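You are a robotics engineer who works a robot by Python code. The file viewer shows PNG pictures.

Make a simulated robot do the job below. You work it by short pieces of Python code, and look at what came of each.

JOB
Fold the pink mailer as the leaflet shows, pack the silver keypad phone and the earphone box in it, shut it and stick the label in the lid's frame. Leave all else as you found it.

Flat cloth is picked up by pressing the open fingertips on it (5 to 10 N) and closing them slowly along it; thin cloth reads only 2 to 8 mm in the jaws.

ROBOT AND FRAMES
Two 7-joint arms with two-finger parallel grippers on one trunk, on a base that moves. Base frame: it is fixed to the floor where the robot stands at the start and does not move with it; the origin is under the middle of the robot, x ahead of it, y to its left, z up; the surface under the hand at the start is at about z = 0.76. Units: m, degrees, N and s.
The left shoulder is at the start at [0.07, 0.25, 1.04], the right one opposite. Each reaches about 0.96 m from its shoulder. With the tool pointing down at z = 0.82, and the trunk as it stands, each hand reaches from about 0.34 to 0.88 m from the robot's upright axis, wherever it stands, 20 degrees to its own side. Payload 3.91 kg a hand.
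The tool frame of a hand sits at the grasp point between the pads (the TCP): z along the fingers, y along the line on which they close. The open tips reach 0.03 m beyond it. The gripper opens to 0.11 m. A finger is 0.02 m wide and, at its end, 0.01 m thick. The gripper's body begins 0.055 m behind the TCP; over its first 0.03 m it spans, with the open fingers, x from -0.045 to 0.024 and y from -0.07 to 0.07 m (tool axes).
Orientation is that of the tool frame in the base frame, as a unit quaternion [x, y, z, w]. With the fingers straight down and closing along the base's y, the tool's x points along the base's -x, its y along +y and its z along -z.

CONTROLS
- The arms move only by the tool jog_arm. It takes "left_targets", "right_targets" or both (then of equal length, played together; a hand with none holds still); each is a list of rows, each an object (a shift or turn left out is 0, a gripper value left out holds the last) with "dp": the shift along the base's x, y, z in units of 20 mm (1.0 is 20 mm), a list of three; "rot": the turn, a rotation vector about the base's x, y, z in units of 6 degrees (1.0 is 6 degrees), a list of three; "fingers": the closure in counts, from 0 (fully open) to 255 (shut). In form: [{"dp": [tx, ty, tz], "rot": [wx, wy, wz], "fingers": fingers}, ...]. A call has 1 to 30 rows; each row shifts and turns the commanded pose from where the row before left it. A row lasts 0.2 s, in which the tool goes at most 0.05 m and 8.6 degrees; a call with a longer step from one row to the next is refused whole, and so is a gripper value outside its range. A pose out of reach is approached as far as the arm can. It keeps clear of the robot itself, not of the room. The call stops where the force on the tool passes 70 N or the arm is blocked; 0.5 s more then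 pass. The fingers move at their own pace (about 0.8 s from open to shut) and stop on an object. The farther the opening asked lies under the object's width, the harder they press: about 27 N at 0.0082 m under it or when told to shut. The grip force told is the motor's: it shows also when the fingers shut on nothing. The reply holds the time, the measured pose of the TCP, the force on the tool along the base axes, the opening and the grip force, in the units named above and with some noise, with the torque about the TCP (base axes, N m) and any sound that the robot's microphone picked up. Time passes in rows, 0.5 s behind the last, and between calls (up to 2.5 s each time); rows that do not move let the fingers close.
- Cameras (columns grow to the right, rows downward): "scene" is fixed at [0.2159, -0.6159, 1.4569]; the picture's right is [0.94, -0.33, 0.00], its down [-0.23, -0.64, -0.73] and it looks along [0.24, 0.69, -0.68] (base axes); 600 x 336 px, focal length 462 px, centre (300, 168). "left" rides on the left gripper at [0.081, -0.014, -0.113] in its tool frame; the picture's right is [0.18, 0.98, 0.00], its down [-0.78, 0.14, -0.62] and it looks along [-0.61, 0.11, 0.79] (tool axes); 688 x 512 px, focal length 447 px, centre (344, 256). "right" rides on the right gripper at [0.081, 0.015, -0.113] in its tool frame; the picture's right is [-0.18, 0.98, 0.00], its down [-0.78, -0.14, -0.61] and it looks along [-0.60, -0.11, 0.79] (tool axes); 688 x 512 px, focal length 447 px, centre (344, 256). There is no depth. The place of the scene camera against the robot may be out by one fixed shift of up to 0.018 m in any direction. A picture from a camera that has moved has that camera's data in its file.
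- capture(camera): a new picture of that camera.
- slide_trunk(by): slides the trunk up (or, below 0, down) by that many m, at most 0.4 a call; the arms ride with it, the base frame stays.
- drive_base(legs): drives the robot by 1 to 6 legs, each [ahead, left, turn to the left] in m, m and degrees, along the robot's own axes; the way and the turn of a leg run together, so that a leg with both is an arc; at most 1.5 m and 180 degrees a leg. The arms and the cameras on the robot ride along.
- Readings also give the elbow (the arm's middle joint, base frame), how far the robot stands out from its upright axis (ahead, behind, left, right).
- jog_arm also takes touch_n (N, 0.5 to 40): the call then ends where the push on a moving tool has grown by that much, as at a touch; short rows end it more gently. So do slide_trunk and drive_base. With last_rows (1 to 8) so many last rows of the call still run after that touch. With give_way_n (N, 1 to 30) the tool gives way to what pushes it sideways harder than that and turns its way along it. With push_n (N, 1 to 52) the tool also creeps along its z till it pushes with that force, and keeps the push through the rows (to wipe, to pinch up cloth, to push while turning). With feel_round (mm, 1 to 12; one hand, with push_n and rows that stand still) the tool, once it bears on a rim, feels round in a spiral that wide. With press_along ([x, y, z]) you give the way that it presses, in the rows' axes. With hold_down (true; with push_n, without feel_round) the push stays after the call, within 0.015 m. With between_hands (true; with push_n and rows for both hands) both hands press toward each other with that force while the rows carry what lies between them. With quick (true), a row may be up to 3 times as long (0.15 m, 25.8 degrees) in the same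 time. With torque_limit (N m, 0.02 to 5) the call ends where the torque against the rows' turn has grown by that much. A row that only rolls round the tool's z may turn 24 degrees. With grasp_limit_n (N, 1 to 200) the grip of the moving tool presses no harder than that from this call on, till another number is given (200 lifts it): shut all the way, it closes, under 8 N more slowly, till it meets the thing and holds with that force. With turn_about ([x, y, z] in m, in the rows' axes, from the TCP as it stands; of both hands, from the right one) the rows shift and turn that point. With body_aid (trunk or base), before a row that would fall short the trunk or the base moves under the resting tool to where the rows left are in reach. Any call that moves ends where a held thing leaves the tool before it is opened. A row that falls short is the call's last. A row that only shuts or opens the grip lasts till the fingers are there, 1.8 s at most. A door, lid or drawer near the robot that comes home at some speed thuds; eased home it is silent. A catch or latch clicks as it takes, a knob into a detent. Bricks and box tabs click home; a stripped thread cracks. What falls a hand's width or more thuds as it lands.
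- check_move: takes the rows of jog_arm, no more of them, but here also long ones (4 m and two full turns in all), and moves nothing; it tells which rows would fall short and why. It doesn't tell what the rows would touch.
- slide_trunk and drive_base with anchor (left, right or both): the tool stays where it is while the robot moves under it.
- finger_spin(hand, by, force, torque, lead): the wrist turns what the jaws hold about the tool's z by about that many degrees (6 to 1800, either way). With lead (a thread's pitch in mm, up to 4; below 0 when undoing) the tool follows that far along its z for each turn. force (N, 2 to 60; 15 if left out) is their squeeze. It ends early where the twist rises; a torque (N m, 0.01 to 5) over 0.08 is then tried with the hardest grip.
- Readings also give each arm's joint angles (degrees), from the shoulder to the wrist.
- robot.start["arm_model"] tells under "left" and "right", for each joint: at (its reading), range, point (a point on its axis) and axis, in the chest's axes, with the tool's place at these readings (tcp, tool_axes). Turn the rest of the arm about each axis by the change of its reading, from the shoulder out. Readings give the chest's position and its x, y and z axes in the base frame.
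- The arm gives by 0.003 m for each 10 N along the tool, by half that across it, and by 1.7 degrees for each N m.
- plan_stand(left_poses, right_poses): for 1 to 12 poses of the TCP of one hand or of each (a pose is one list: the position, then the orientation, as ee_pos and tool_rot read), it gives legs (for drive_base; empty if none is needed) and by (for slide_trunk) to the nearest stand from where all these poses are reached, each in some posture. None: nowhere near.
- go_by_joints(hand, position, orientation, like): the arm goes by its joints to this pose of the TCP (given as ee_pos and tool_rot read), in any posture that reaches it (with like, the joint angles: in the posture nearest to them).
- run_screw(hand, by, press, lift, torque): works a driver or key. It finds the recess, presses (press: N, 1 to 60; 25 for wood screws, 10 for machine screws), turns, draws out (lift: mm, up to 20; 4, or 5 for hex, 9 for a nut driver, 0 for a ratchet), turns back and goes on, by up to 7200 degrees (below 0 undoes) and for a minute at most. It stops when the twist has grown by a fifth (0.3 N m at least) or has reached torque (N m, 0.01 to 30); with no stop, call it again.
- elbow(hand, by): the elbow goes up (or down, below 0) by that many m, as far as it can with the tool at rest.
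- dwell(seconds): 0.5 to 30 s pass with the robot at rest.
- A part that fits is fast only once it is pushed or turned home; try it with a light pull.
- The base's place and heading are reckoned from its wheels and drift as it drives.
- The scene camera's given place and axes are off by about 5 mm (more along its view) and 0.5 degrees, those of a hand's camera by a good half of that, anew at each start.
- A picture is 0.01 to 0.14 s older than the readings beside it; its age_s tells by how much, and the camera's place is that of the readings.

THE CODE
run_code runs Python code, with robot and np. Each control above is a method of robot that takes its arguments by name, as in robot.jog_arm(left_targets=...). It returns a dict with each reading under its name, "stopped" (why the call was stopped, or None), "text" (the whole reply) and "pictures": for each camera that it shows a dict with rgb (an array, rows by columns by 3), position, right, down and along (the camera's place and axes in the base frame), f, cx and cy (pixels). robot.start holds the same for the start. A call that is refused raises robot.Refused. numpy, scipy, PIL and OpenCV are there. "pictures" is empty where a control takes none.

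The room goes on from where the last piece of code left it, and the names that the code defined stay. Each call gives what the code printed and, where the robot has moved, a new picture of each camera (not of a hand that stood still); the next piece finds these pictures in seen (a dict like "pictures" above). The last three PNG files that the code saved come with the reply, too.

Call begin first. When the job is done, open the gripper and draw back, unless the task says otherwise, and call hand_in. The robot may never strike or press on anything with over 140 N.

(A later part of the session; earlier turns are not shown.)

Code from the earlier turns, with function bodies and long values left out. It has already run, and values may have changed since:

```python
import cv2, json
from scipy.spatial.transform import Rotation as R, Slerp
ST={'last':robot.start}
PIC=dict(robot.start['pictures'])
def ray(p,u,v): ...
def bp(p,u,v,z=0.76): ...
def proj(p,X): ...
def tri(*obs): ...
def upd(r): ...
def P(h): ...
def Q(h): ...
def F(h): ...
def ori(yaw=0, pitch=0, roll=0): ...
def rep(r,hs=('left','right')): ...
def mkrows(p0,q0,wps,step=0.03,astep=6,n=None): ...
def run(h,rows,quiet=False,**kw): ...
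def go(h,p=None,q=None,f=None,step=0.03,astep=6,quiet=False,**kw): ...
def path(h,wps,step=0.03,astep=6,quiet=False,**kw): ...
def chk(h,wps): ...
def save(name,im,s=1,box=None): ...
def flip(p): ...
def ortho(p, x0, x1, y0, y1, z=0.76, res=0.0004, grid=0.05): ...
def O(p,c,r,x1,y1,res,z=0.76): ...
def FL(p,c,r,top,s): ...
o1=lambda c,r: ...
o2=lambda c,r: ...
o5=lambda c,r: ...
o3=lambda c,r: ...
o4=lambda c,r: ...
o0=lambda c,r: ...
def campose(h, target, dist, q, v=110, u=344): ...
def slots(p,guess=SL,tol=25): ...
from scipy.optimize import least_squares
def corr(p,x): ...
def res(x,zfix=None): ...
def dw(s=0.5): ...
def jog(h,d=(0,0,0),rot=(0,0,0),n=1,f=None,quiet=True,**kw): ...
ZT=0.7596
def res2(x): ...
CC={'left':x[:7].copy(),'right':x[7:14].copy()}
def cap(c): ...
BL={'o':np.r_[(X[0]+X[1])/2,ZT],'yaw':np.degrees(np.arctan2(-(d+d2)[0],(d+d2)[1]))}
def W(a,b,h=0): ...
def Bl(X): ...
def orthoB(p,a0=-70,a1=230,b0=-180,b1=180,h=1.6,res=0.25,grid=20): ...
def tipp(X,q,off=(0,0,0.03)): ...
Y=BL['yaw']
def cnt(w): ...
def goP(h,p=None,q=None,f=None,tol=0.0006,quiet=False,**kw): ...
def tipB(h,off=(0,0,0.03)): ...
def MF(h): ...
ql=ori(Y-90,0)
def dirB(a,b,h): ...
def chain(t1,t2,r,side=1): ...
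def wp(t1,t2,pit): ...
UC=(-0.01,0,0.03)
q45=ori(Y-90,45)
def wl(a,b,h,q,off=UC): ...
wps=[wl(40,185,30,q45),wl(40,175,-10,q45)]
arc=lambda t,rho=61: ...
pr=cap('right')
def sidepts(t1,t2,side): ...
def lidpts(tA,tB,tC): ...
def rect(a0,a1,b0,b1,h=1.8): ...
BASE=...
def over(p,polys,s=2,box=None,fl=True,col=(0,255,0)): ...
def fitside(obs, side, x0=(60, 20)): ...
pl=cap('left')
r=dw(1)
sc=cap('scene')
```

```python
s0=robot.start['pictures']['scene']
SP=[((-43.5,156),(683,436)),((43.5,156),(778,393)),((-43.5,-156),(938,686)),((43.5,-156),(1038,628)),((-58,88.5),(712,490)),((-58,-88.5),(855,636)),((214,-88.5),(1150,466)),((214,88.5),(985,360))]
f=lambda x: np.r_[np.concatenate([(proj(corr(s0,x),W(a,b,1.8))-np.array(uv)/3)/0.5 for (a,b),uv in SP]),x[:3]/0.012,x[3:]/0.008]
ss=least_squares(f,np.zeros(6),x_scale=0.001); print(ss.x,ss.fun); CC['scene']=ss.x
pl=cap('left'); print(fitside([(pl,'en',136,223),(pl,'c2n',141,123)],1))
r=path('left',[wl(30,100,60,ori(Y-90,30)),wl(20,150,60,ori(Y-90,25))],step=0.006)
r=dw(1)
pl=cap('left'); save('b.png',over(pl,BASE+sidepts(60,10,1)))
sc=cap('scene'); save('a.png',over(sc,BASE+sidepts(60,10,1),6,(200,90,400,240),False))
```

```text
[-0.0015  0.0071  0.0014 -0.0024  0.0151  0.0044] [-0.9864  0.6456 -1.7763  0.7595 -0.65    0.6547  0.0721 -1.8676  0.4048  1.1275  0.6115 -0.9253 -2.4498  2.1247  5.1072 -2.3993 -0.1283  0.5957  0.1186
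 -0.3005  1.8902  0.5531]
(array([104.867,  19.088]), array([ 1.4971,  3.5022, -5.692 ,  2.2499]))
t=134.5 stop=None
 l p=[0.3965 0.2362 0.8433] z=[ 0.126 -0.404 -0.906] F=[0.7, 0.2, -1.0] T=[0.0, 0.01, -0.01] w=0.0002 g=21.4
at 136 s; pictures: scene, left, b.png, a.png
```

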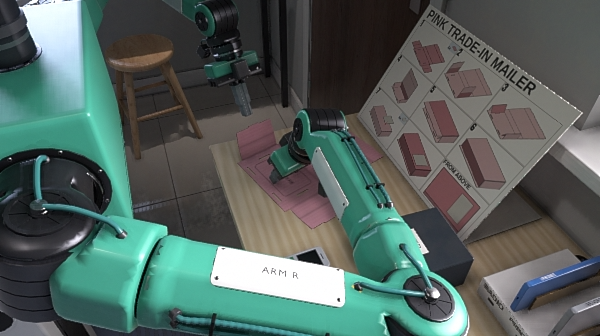

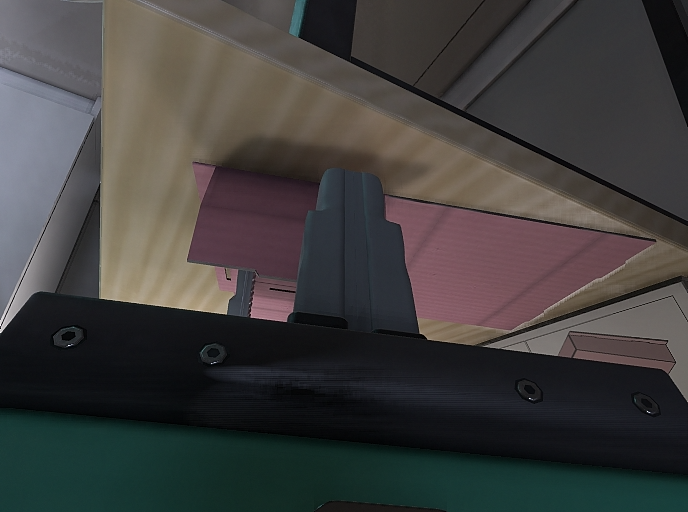

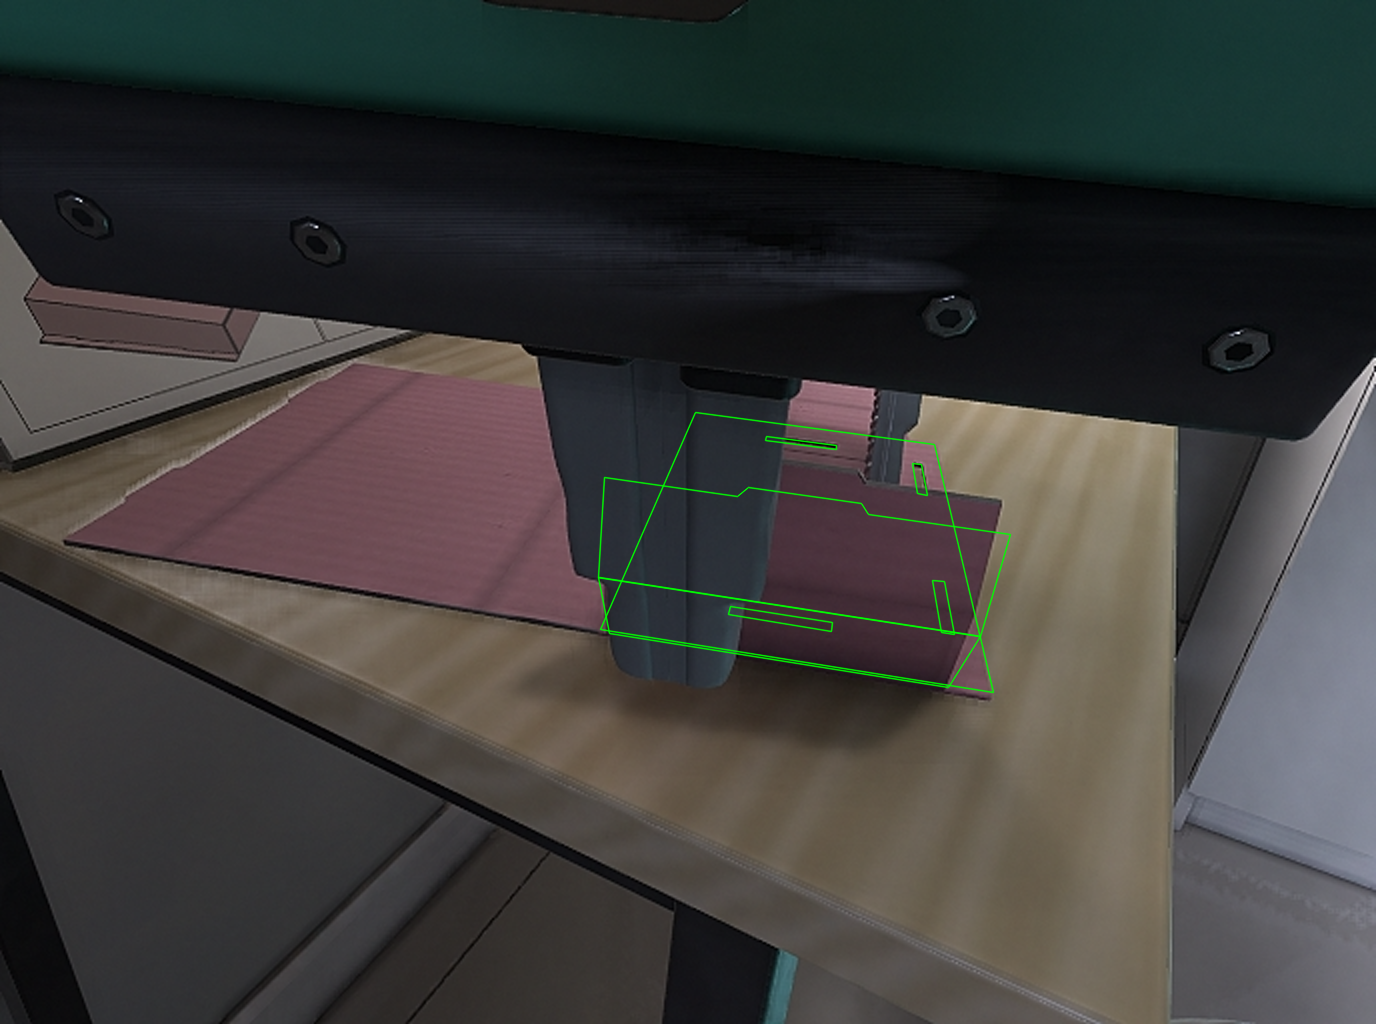

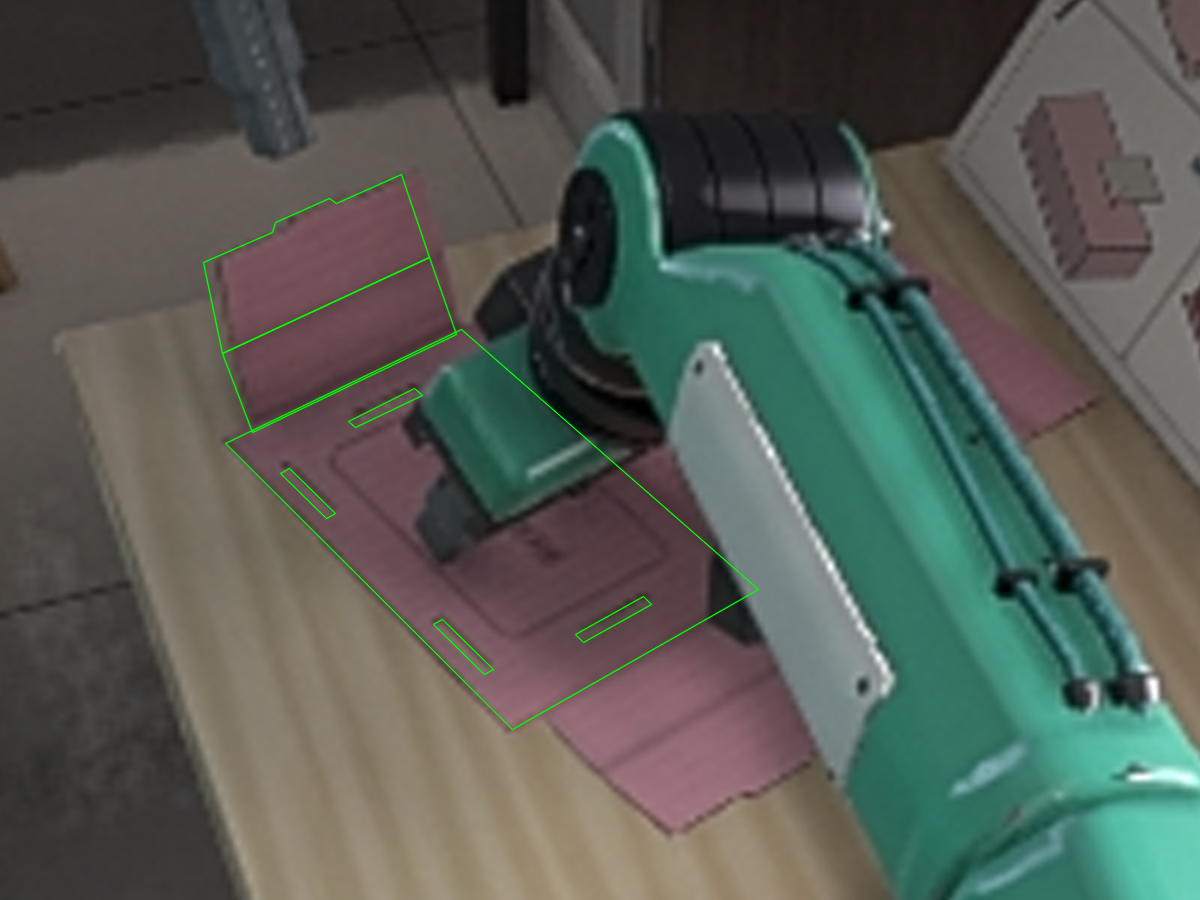

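```python
pl=PIC['left']; print(fitside([(pl,'en',187,261),(pl,'c2n',202,205)],1))
q30=ori(Y-90,30)
r=path('left',[wl(5,125,55,q30)]+[wl(2,*arc(t,54),q30) for t in (75,90,100,110,120,128,134)],step=0.005)
r=dw(1); rep(r); print(tipB('left',UC),MF('left'))
pl=cap('left'); save('a.png',over(pl,BASE+sidepts(125,20,1),1.6))
r=path('left',[wl(2,*arc(t,54),q30) for t in (120,105,90)]+[wl(2,130,60,q30),wl(2,135,95,ori(Y-90,10))],step=0.006)
r=dw(1)
pl=cap('left'); save('b.png',over(pl,BASE+sidepts(95,5,1),1.6))
sc=cap('scene'); save('c.png',over(sc,BASE+sidepts(95,5,1),6,(200,90,330,200),False))
```

```text
(array([71.7063,  3.6483]), array([-3.1548,  0.4641, -4.1527,  0.1795]))
t=140.8 stop=None
 l p=[0.4091 0.138  0.82  ] z=[ 0.148 -0.475 -0.868] F=[0.3, 1.2, 0.4] T=[-0.01, -0.01, 0.01] w=0.0002 g=21.2
t=141.8 stop=None
 l p=[0.4093 0.1379 0.8201] z=[ 0.148 -0.475 -0.868] F=[-0.1, 0.5, 0.3] T=[0.0, 0.04, 0.02] w=0.0002 g=21.0
 r p=[0.4356 0.0459 0.7925] z=[-0.156  0.482 -0.862] F=[0.3, 0.0, 15.8] T=[0.06, 0.05, 0.06] w=0.0452 g=0.0
[ 1.8328 50.2315 39.4457] [-0.42  0.42  0.44]
t=146.8 stop=None
 l p=[0.3866 0.2106 0.8833] z=[ 0.06  -0.164 -0.985] F=[0.5, 0.2, -0.3] T=[0.0, 0.03, -0.02] w=0.0002 g=21.3
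at 148 s; pictures: scene, left, a.png, b.png, c.png
```

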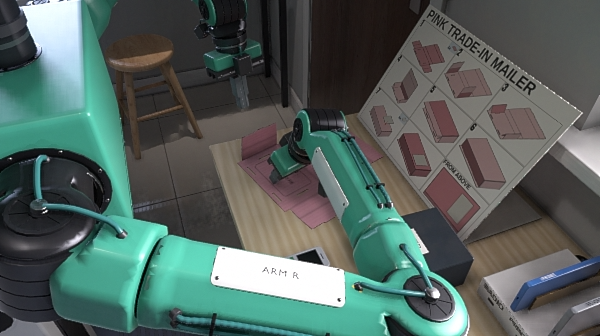

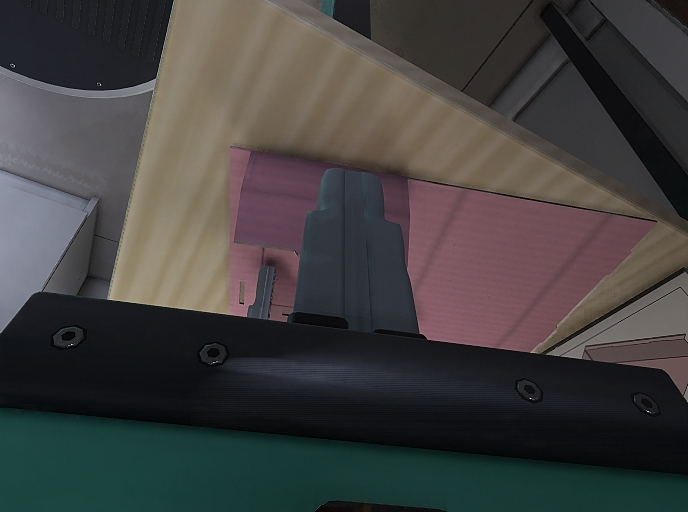

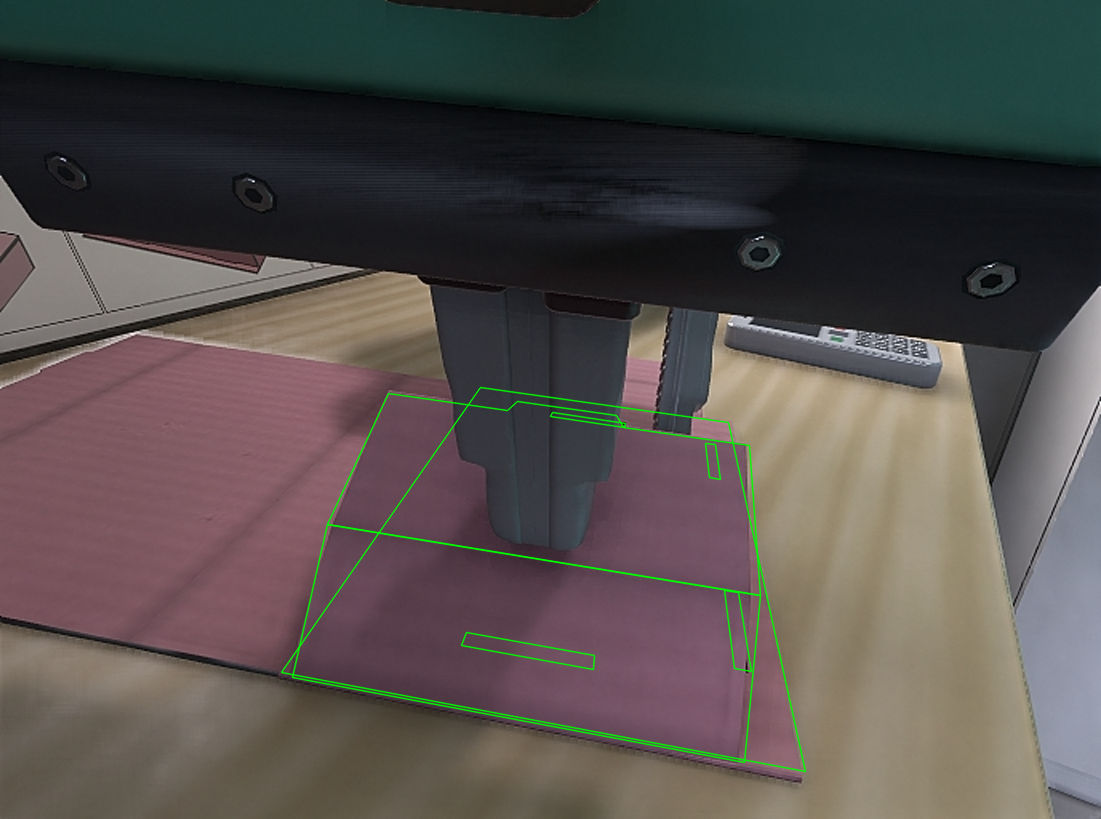

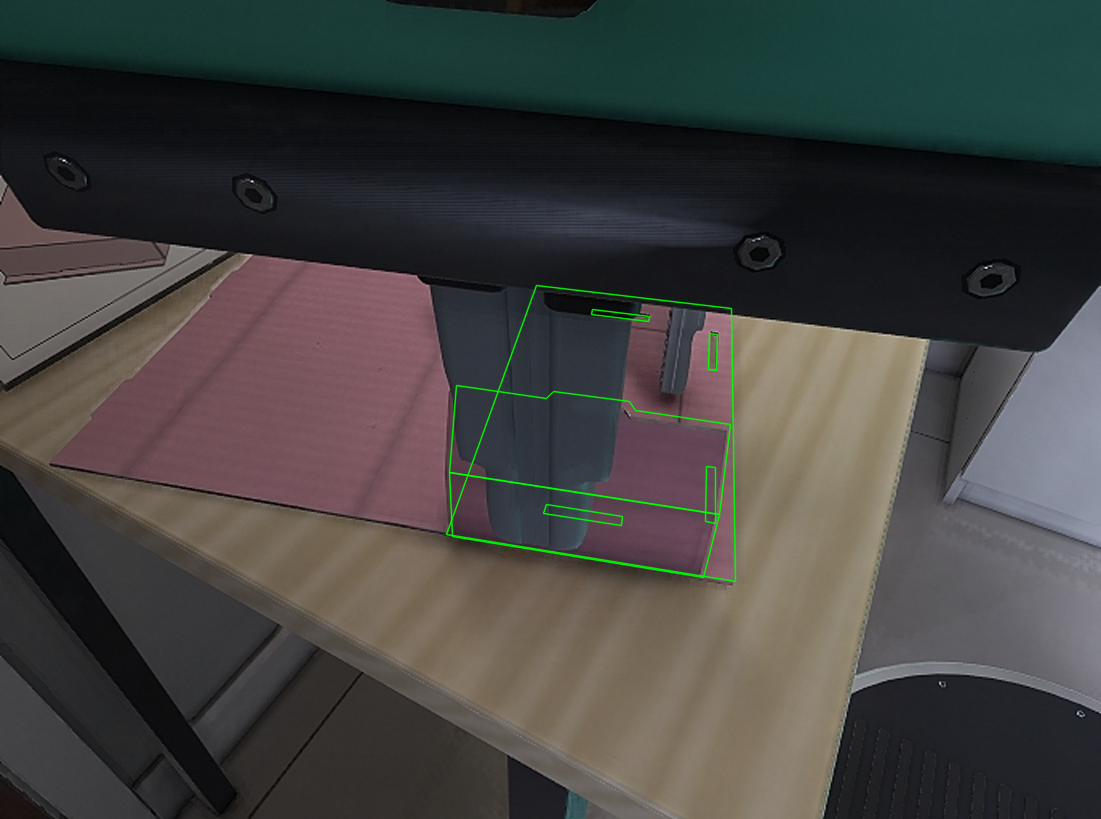

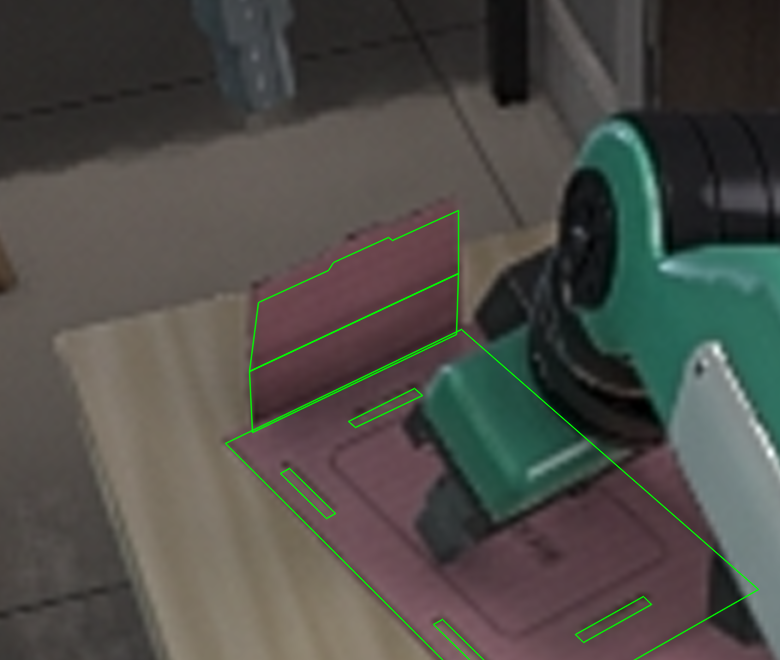

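```python
LC=(0.01,0,0.03)
def hold(h,a,b,q,n=15,w=45,above=90):
    path(h,[wl(a,b,above,q,LC)+(cnt(w),)],quiet=True)
    go(h,*wl(a,b,9,q,LC),step=0.015,quiet=True)
    r=jog(h,(0,0,-0.012),n=6,touch_n=3)
    r=jog(h,n=6,push_n=n,press_along=[0,0,-1],hold_down=True); print(tipB(h,LC),MF(h))
jog('right',(0,0,0.05),n=3)
qr=ori(Y+90,0)
go('right',*wl(0,-175,70,qr),f=255)
go('left',*wl(0,120,110,ori(Y-90,15)))
hold('left',0,5,ori(Y-90,15),above=110)
def fitblank(p,show=True):
    G=W(np.array([0,0,-48.7,-48.7]),np.array([69,-69,48,-48]),1.8)
    s=slots(p,G,20); M=np.array([[0,69],[0,-69],[-48.7,48],[-48.7,-48]])
    out={j:np.round(Bl(bp(p,*s[j],ZT+.0018))[:2]-M[j],1) for j in s}; print(out); return out
pr=cap('right'); fitblank(pr); save('a.png',over(pr,BASE+sidepts(0,0,-1)))
```

```text
t=150.5 stop=None
 r p=[ 0.4875 -0.1118  0.8608] z=[-0.006  0.002 -1.   ] F=[0.7, -0.2, -0.1] T=[-0.01, 0.0, 0.04] w=0.0000 g=21.0
t=151.1 stop=None
 l p=[0.3873 0.1985 0.896 ] z=[ 0.078 -0.243 -0.967] F=[-0.1, 0.4, -0.2] T=[0.03, 0.02, 0.02] w=0.0002 g=21.2
t=156.4 stop=stopped in row 5 (left hand): the force on the tool changed by as much as was asked; the commanded pose now lies on the row's line, as far along as the tool got
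 l p=[0.428  0.0731 0.7929] z=[ 0.08  -0.246 -0.966] F=[0.3, -0.2, 0.8] T=[0.02, 0.04, -0.02] w=0.0450 g=0.0
[0.3007 8.1089 1.2264] [-0.18  0.79 14.01]
{}
at 158 s; pictures: scene, right, left, a.png
```

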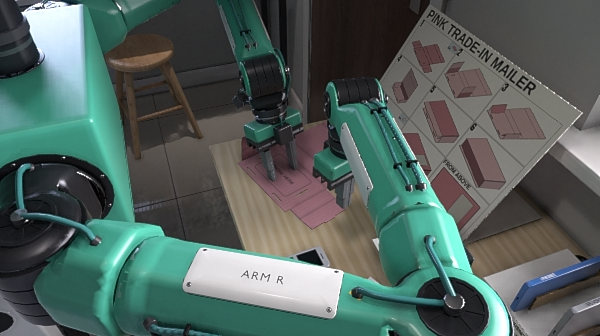

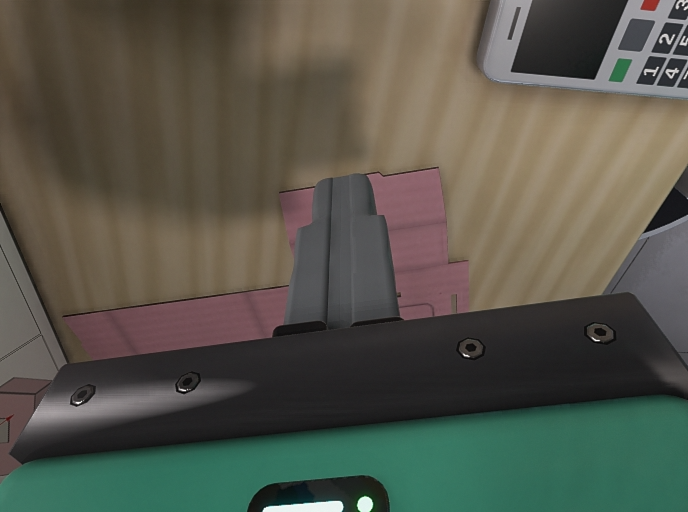

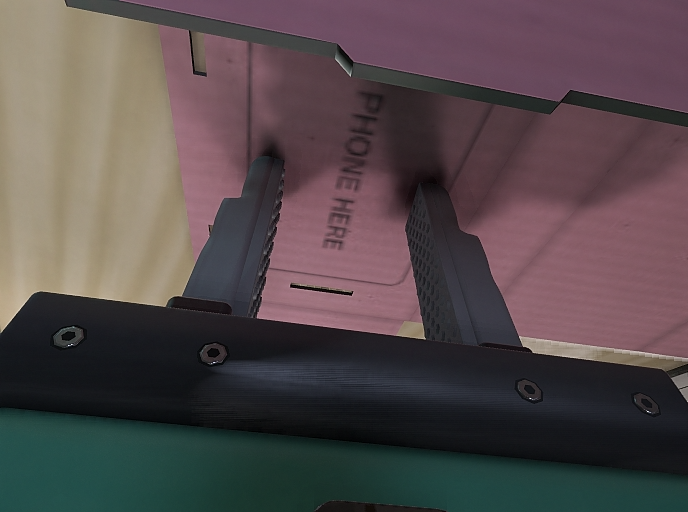

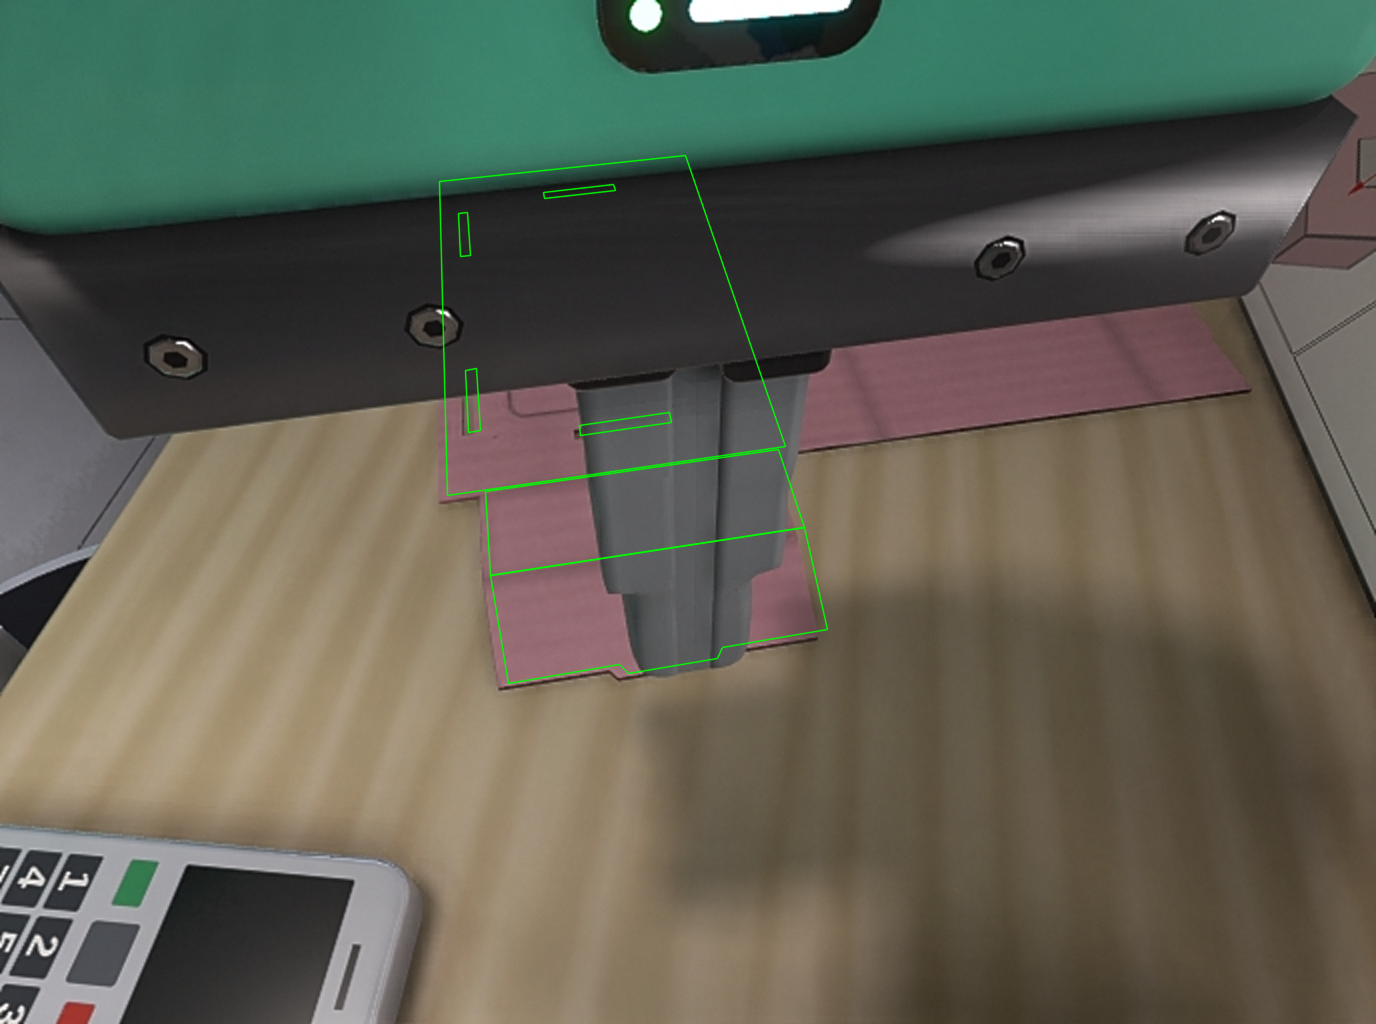

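```python
qr=ori(Y+90,-1)
goP('right',*wl(-2,-167,6,qr))
r=jog('right',(0,0,-0.009),n=6,touch_n=2.5); print(tipB('right',UC))
for i in range(10):
    pb=tipB('right',UC)
    r=jog('right',dirB(0,0.0012,float(np.clip(0.3-pb[2],-0.3,0.3))/1000)); dw(0.5); m=R.from_euler('z',-Y,degrees=True).apply(MF('right')); print(tipB('right',UC),m)
    if m[1]<-1.5 and tipB('right',UC)[1]>-162.5: break
```

```text
t=161.7 stop=None
 r p=[ 0.4812 -0.1022  0.7948] z=[ 0.   -0.02 -1.  ] F=[-0.4, -0.9, -0.3] T=[0.01, 0.0, -0.02] w=0.0000 g=21.4
   err mm [-0.7 -0.5 -1. ] tipB [  -3.  -177.3    5.2]
t=163.4 stop=stopped in row 6 (right hand): the force on the tool changed by as much as was asked; the commanded pose now lies on the row's line, as far along as the tool got
 r p=[ 0.4823 -0.1005  0.7909] z=[ 0.   -0.02 -1.  ] F=[0.9, 1.1, -0.4] T=[0.0, -0.03, 0.01] w=0.0000 g=21.2
[  -1.4247 -166.0553    1.1148]
[  -2.6739 -164.7101    0.3148] [-0.2324  0.1269 -0.49  ]
[  -4.1634 -164.443     2.1148] [-0.2934 -0.326   0.28  ]
[  -2.6962 -162.8129    1.8148] [-0.2286 -0.1893  0.26  ]
[  -1.9834 -161.5712   -0.0852] [ 0.8956 -1.3999  1.89  ]
[  -3.4156 -160.7974    1.6148] [ 0.525  -1.3442  2.    ]
[  -3.3315 -160.8105    1.6103] [ 0.6205 -1.6688  4.    ]
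at 169 s; pictures: scene, right
```

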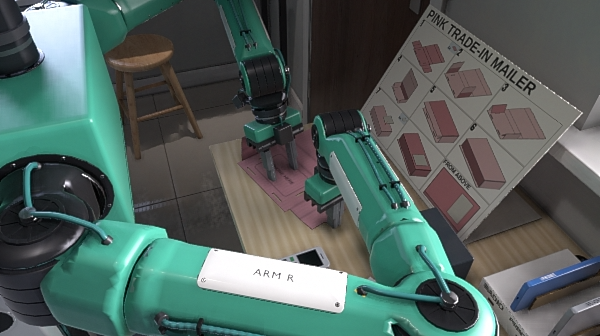

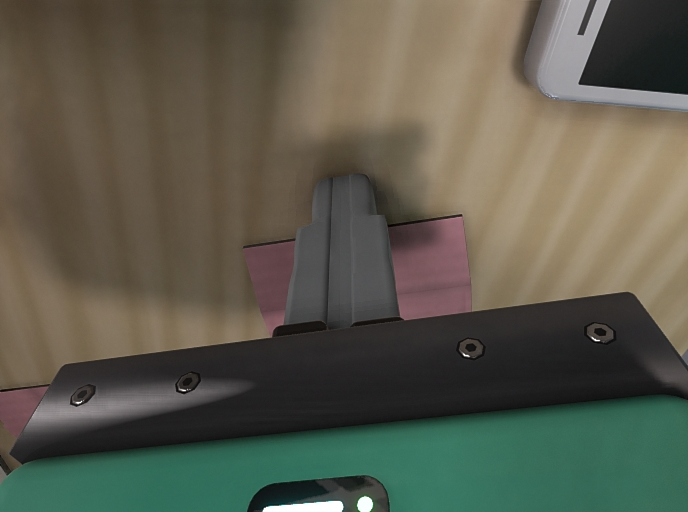

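```python
jog('right',dirB(0,0,0.008),n=2); jog('right',dirB(0,-0.008,0),n=2)
def show(tag): print(tag,np.round(tipB('right',UC),2),np.round(ST['right_joint angles'],1),ST['chest position'])
show('start')
for i in range(3): dw(0.5); show('dwell')
for i in range(4): jog('right',n=2); show('zero')
for i in range(6): jog('right',dirB(0,0.001,0)); show('+1b')
for i in range(3): jog('right',dirB(0,-0.002,0),n=4); show('-2b/4')
```

```text
start [  -3.96 -168.39    6.81] [ 87.4  34.8 -95.4 117.   84.5 -85.9 -25.3] [0.0029, -0.0007, 1.0412]
dwell [  -3.77 -168.45    7.01] [ 87.4  34.8 -95.4 116.9  84.5 -85.9 -25.3] [0.0029, -0.0007, 1.0412]
dwell [  -3.77 -168.45    7.01] [ 87.4  34.8 -95.4 116.9  84.5 -85.9 -25.3] [0.0029, -0.0007, 1.0412]
dwell [  -3.86 -168.42    7.01] [ 87.4  34.8 -95.4 116.9  84.5 -85.9 -25.3] [0.0029, -0.0007, 1.0412]
zero [  -3.86 -168.42    7.01] [ 87.4  34.8 -95.4 116.9  84.5 -85.9 -25.3] [0.0029, -0.0007, 1.0412]
zero [  -3.86 -168.42    7.01] [ 87.4  34.8 -95.4 116.9  84.5 -85.9 -25.3] [0.0029, -0.0007, 1.0412]
zero [  -3.77 -168.45    7.01] [ 87.4  34.8 -95.4 116.9  84.5 -85.9 -25.3] [0.0029, -0.0007, 1.0412]
zero [  -3.86 -168.42    7.01] [ 87.4  34.8 -95.4 116.9  84.5 -85.9 -25.3] [0.0029, -0.0007, 1.0412]
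+1b [  -3.86 -168.42    7.01] [ 87.4  34.8 -95.4 116.9  84.5 -85.9 -25.3] [0.0029, -0.0007, 1.0412]
+1b [  -3.18 -167.28    8.31] [ 87.4  34.6 -95.4 116.9  84.5 -85.9 -25.2] [0.0029, -0.0006, 1.0412]
+1b [  -2.9  -167.05    7.01] [ 87.4  34.5 -95.3 116.8  84.6 -86.  -25.1] [0.0029, -0.0006, 1.0412]
+1b [  -4.51 -164.86    8.41] [ 87.4  34.4 -95.3 117.   84.6 -86.  -24.8] [0.0029, -0.0007, 1.0412]
+1b [  -2.86 -162.66    7.41] [ 87.3  34.  -95.3 116.7  84.5 -86.  -24.8] [0.0029, -0.0007, 1.0412]
+1b [  -2.88 -160.76    8.21] [ 87.4  33.8 -95.3 116.7  84.6 -86.1 -24.6] [0.0029, -0.0007, 1.0412]
-2b/4 [  -2.48 -165.4     7.01] [ 87.3  34.2 -95.3 116.8  84.6 -86.  -24.9] [0.0029, -0.0007, 1.0412]
-2b/4 [  -1.36 -165.86    7.01] [ 87.3  34.4 -95.3 116.6  84.5 -86.  -25.3] [0.0029, -0.0007, 1.0412]
-2b/4 [  -2.46 -166.98    7.91] [ 87.3  34.5 -95.2 116.6  84.5 -86.  -25.4] [0.0029, -0.0007, 1.0412]
at 181 s; pictures: scene, right
```

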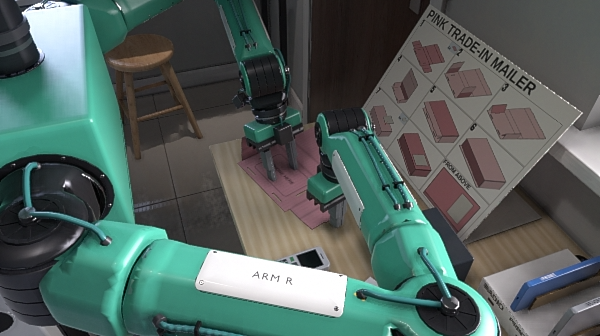

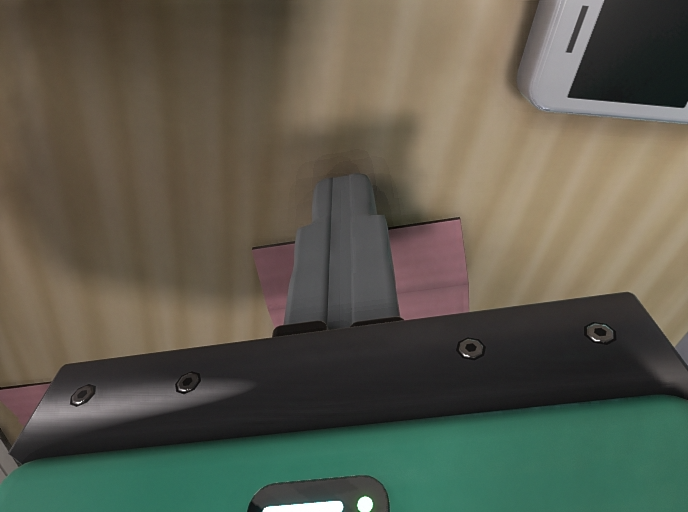

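```python
def FB(h): return R.from_euler('z',-BL['yaw'],degrees=True).apply(MF(h))
r=jog('right',(0,0,-0.011),n=6,touch_n=2.5); print(tipB('right',UC))
r=jog('right',n=5,push_n=3,press_along=[0,0,-1]); print(tipB('right',UC),FB('right'))
for i in range(6):
    pb=tipB('right',UC)
    r=jog('right',dirB(0,0.002 if pb[1]<-163 else 0.001,0),n=2,push_n=3,press_along=[0,0,-1]); dw(0.5); print(tipB('right',UC),FB('right'))
    if tipB('right',UC)[1]>-161.3: break
```

```text
t=182.5 stop=stopped in row 6 (right hand): the force on the tool changed by as much as was asked; the commanded pose now lies on the row's line, as far along as the tool got
 r p=[ 0.4814 -0.1014  0.7901] z=[ 0.   -0.02 -1.  ] F=[-1.2, -0.8, 1.6] T=[0.03, 0.02, 0.01] w=0.0000 g=21.1
[  -2.5563 -166.6379    0.3148]
[  -2.2022 -167.1713    0.2148] [-0.1062  0.4225  2.47  ]
[  -0.8077 -166.9867    0.0689] [-0.3773 -3.1448  4.42  ]
[  -2.983  -163.4204    0.6842] [-0.4933 -2.4251  3.12  ]
[  -2.3274 -161.7372   -0.116 ] [-1.0803 -0.914   1.39  ]
[  -3.0089 -160.2588    1.084 ] [-0.3793 -0.8235  1.97  ]
at 189 s; pictures: scene, right
```

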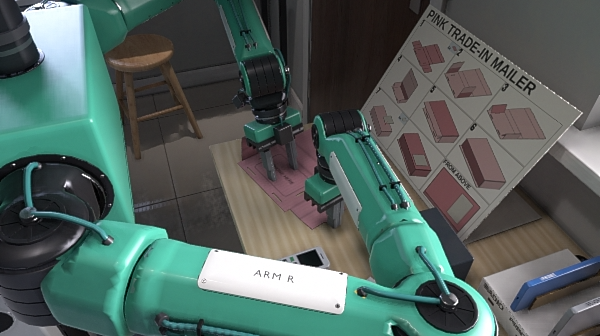

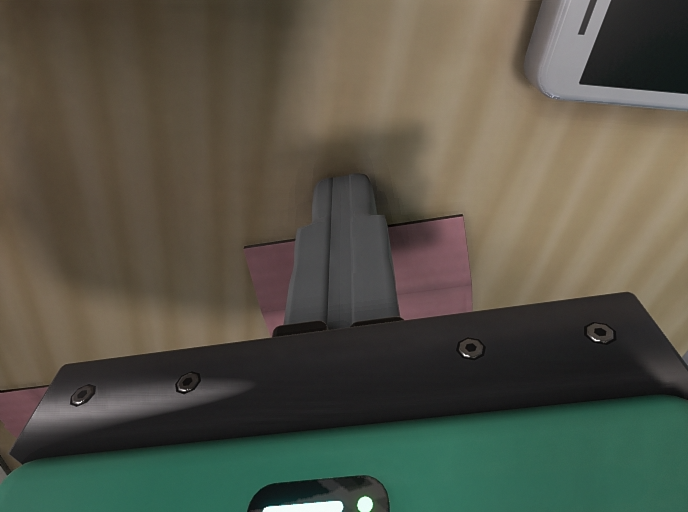

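```python
for i in range(3):
    r=jog('right',dirB(0,0.0008,-0.0003),n=2); dw(0.5); print(tipB('right',UC),FB('right'),FB('left'))
    if FB('right')[1]<-4: break
pr=cap('right'); save('a.png',over(pr,BASE+sidepts(0,0,-1),4,(220,140,500,330)))
```

```text
[  -2.8869 -159.8779    1.084 ] [-0.9266 -2.9583  4.49  ] [ 0.6281  0.9119 14.42  ]
[  -1.6735 -159.6528    1.2102] [ 0.298  -2.2166  4.42  ] [ 0.3716  0.6685 14.1   ]
[  -1.5406 -159.4046    1.1691] [-0.929  -3.2936  4.57  ] [ 0.3028  1.1421 14.34  ]
at 192 s; pictures: scene, a.png
```

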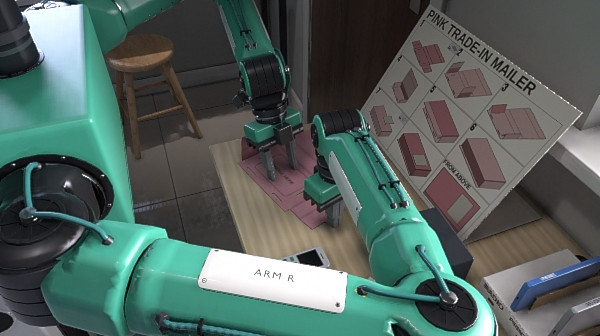

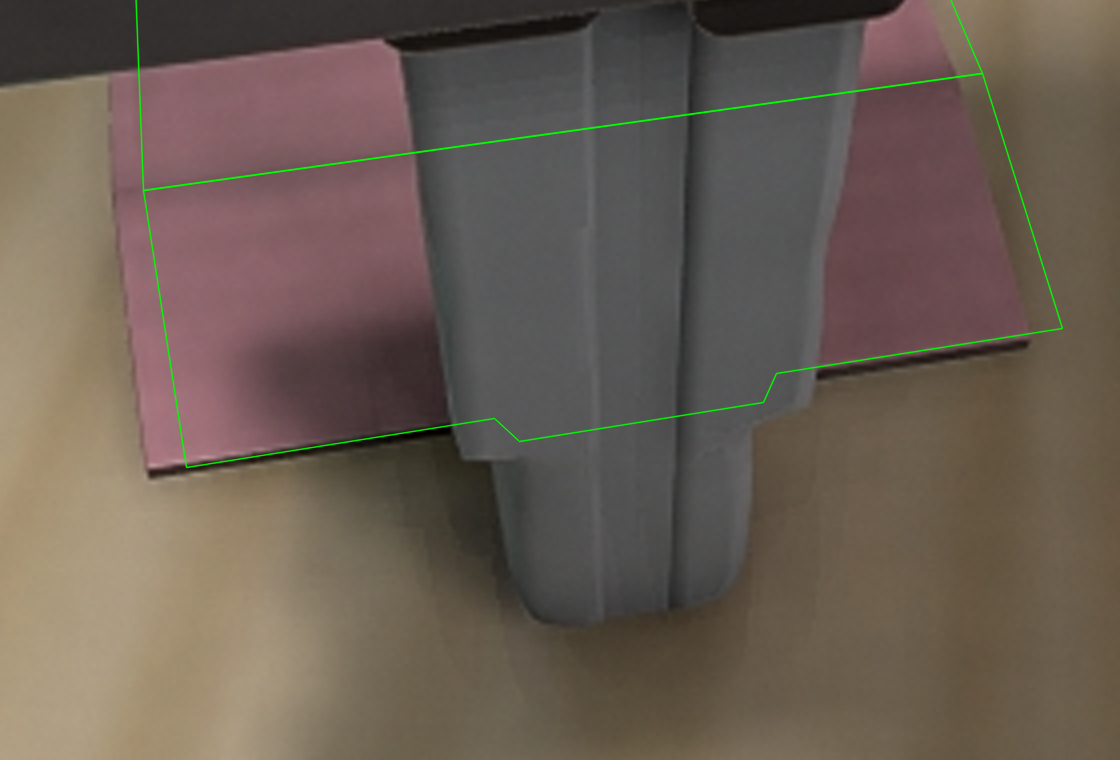

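```python
for i in range(2):
    r=jog('right',dirB(0,0.0008,0),n=2); dw(0.5); print(tipB('right',UC),FB('right'),FB('left'))
    if FB('right')[1]<-5: break
inw=[float(a) for a in dirB(0,1,0)]
r=jog('right',dirB(0,0.0006,0.009),n=9,push_n=3,press_along=inw); print(r['stopped']); dw(0.5); print(tipB('right',UC),FB('right'),FB('left'))
pr=cap('right'); save('a.png',over(pr,BASE+sidepts(0,0,-1),4,(220,140,500,330)))
```

```text
[  -2.0909 -158.579     0.4431] [-2.4046 -6.0971  4.84  ] [ 0.7327  1.6974 14.26  ]
None
[  -0.9146 -156.9558    8.3102] [-0.045  -0.2061  0.14  ] [-0.06    0.5338 14.33  ]
at 196 s; pictures: scene, right, a.png
```

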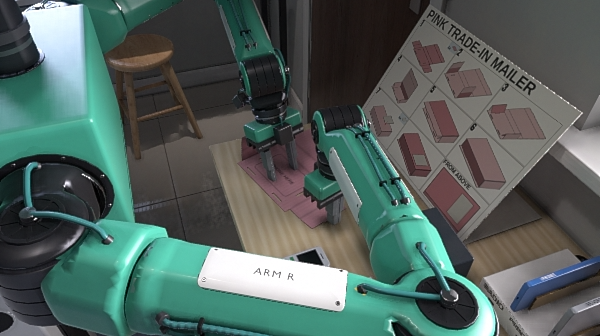

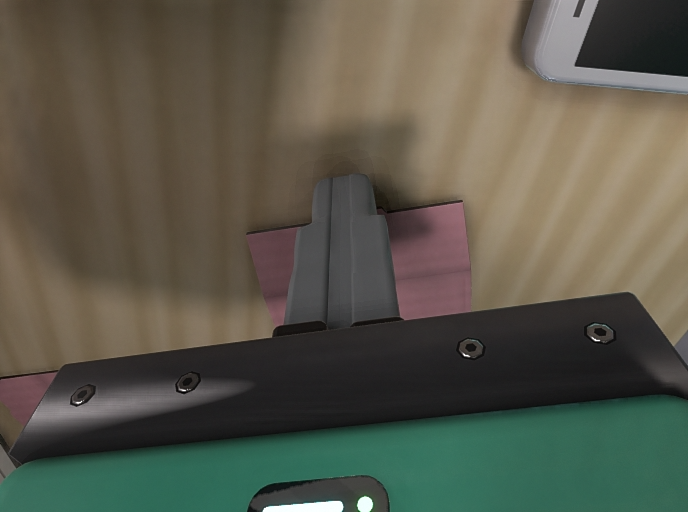

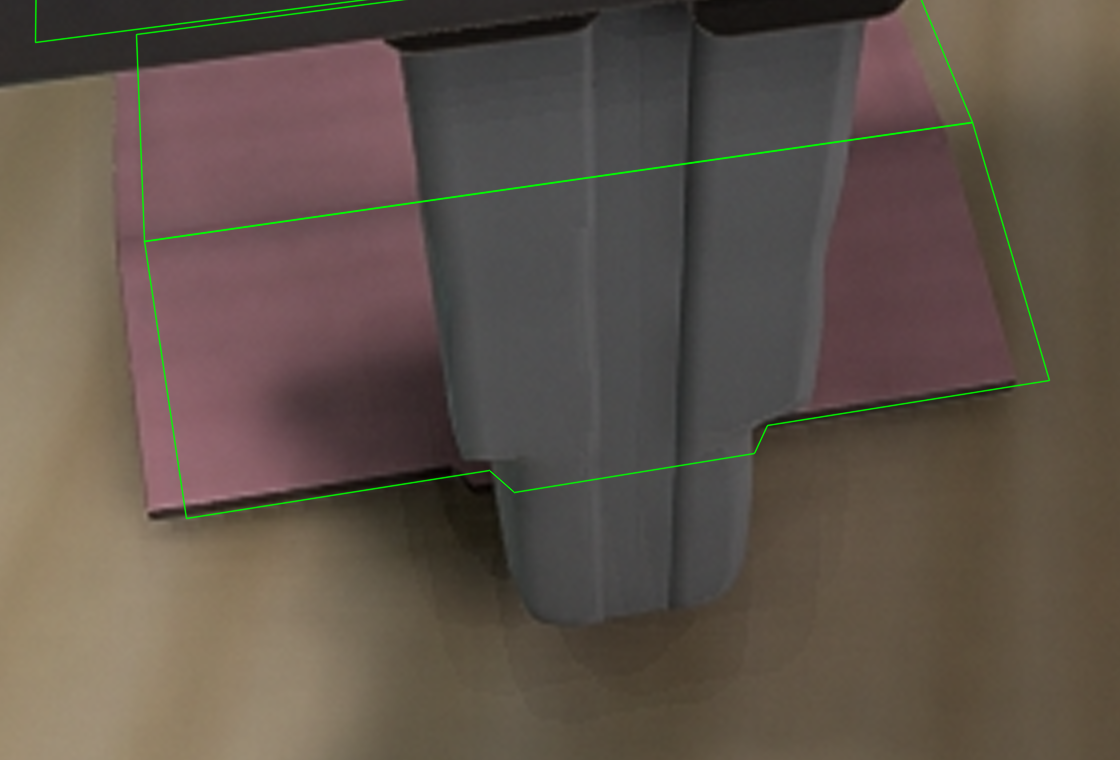

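```python
go('right',*wl(-3,-163,6,ori(Y+90,-2)),quiet=True)
r=jog('right',(0,0,-0.009),n=6,touch_n=2.5); print(tipB('right',UC))
r=jog('right',n=5,push_n=2.5,press_along=[0,0,-1]); print(tipB('right',UC),FB('right'))
for i in range(9):
    r=jog('right',dirB(0,0.0013,0),n=2,push_n=2.5,press_along=[0,0,-1]); dw(0.5); print(tipB('right',UC),FB('right'),FB('left'))
    if FB('right')[1]<-7.5 or tipB('right',UC)[1]>-155.5: break
pr=cap('right'); save('a.png',over(pr,BASE+sidepts(0,0,-1),4,(220,140,500,330)))
```

```text
t=197.8 stop=stopped in row 5 (right hand): the force on the tool changed by as much as was asked; the commanded pose now lies on the row's line, as far along as the tool got
 r p=[ 0.4791 -0.0971  0.7902] z=[ 0.013 -0.037 -0.999] F=[-1.8, -0.4, 2.1] T=[-0.02, 0.06, 0.02] w=0.0000 g=21.2
[  -3.1993 -162.4376    0.2345]
[  -3.0835 -162.4256    0.2664] [0.6272 0.4501 2.42  ]
[  -3.2508 -162.227     0.2593] [ 0.5711 -1.233   4.    ] [ 0.0829  0.7505 13.97  ]
[  -3.7954 -161.6326    1.0593] [ 0.4785 -1.1613  1.64  ] [-0.0258  0.3128 14.    ]
[  -3.3328 -160.3484   -0.755 ] [-0.1044 -1.3421  1.84  ] [-0.3176  0.3853 14.09  ]
[  -2.4298 -158.2362    0.6488] [-0.7435 -3.206   4.28  ] [ 0.5484  0.6959 14.39  ]
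[  -2.247  -158.1924    0.6065] [-0.6635 -7.0538  2.32  ] [ 0.6953  1.3839 14.42  ]
[  -2.2162 -158.0812    0.6029] [ 1.4406 -8.4839  2.46  ] [ 0.0119  1.6763 14.6   ]
at 206 s; pictures: scene, right, a.png
```

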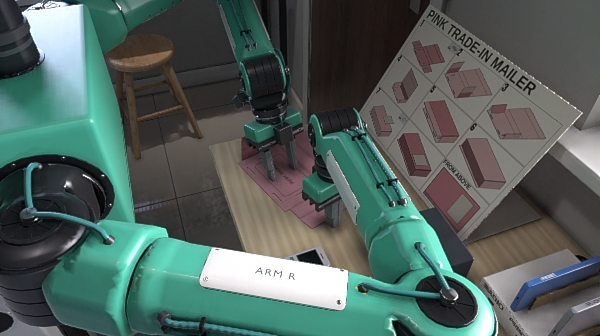

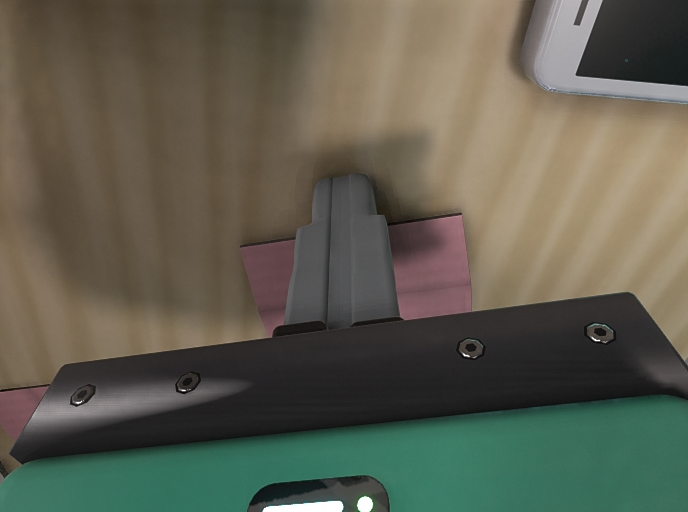

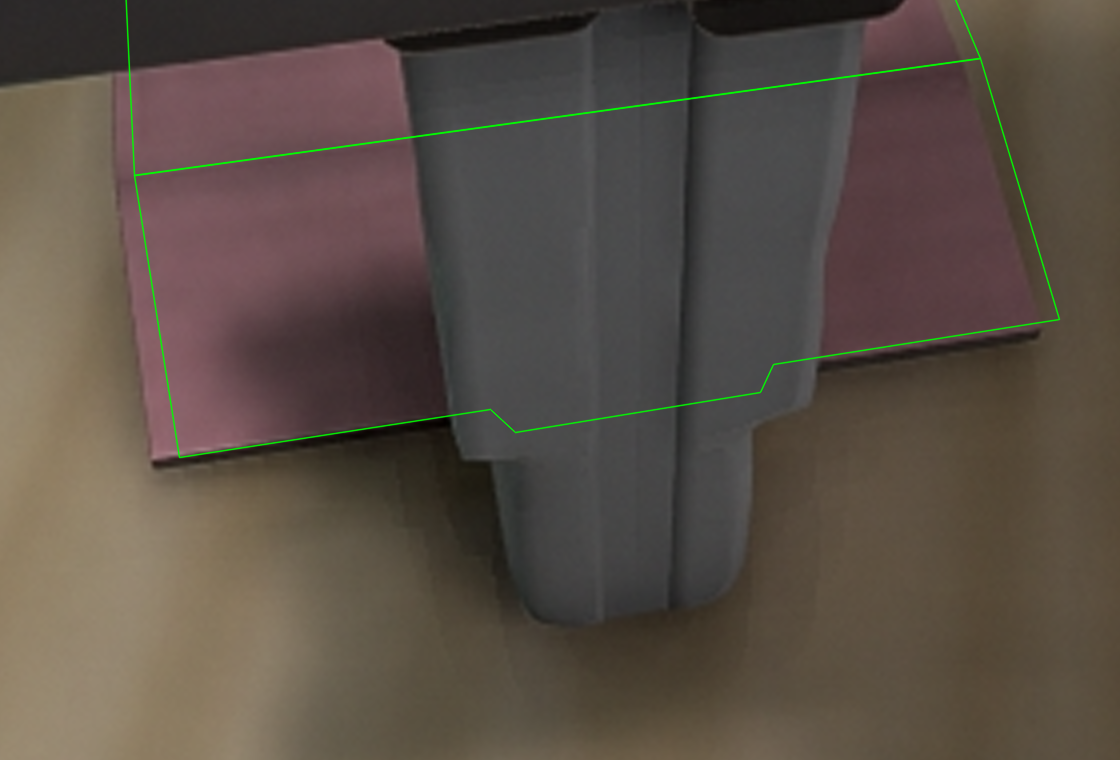

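```python
r=jog('right',dirB(0,0.0008,0.007),n=4); dw(0.5); print(tipB('right',UC),FB('right'),FB('left'))
pr=cap('right'); save('a.png',over(pr,BASE+sidepts(0,0,-1),4,(220,140,500,330)))
pl=cap('left'); save('b.png',over(pl,BASE+sidepts(0,0,-1),4,(220,200,500,360)))
```

```text
[  -3.833  -156.8775    5.4716] [ 0.4036 -8.5087  0.52  ] [-0.1149  5.4761 14.58  ]
at 208 s; pictures: scene, right, a.png, b.png
```

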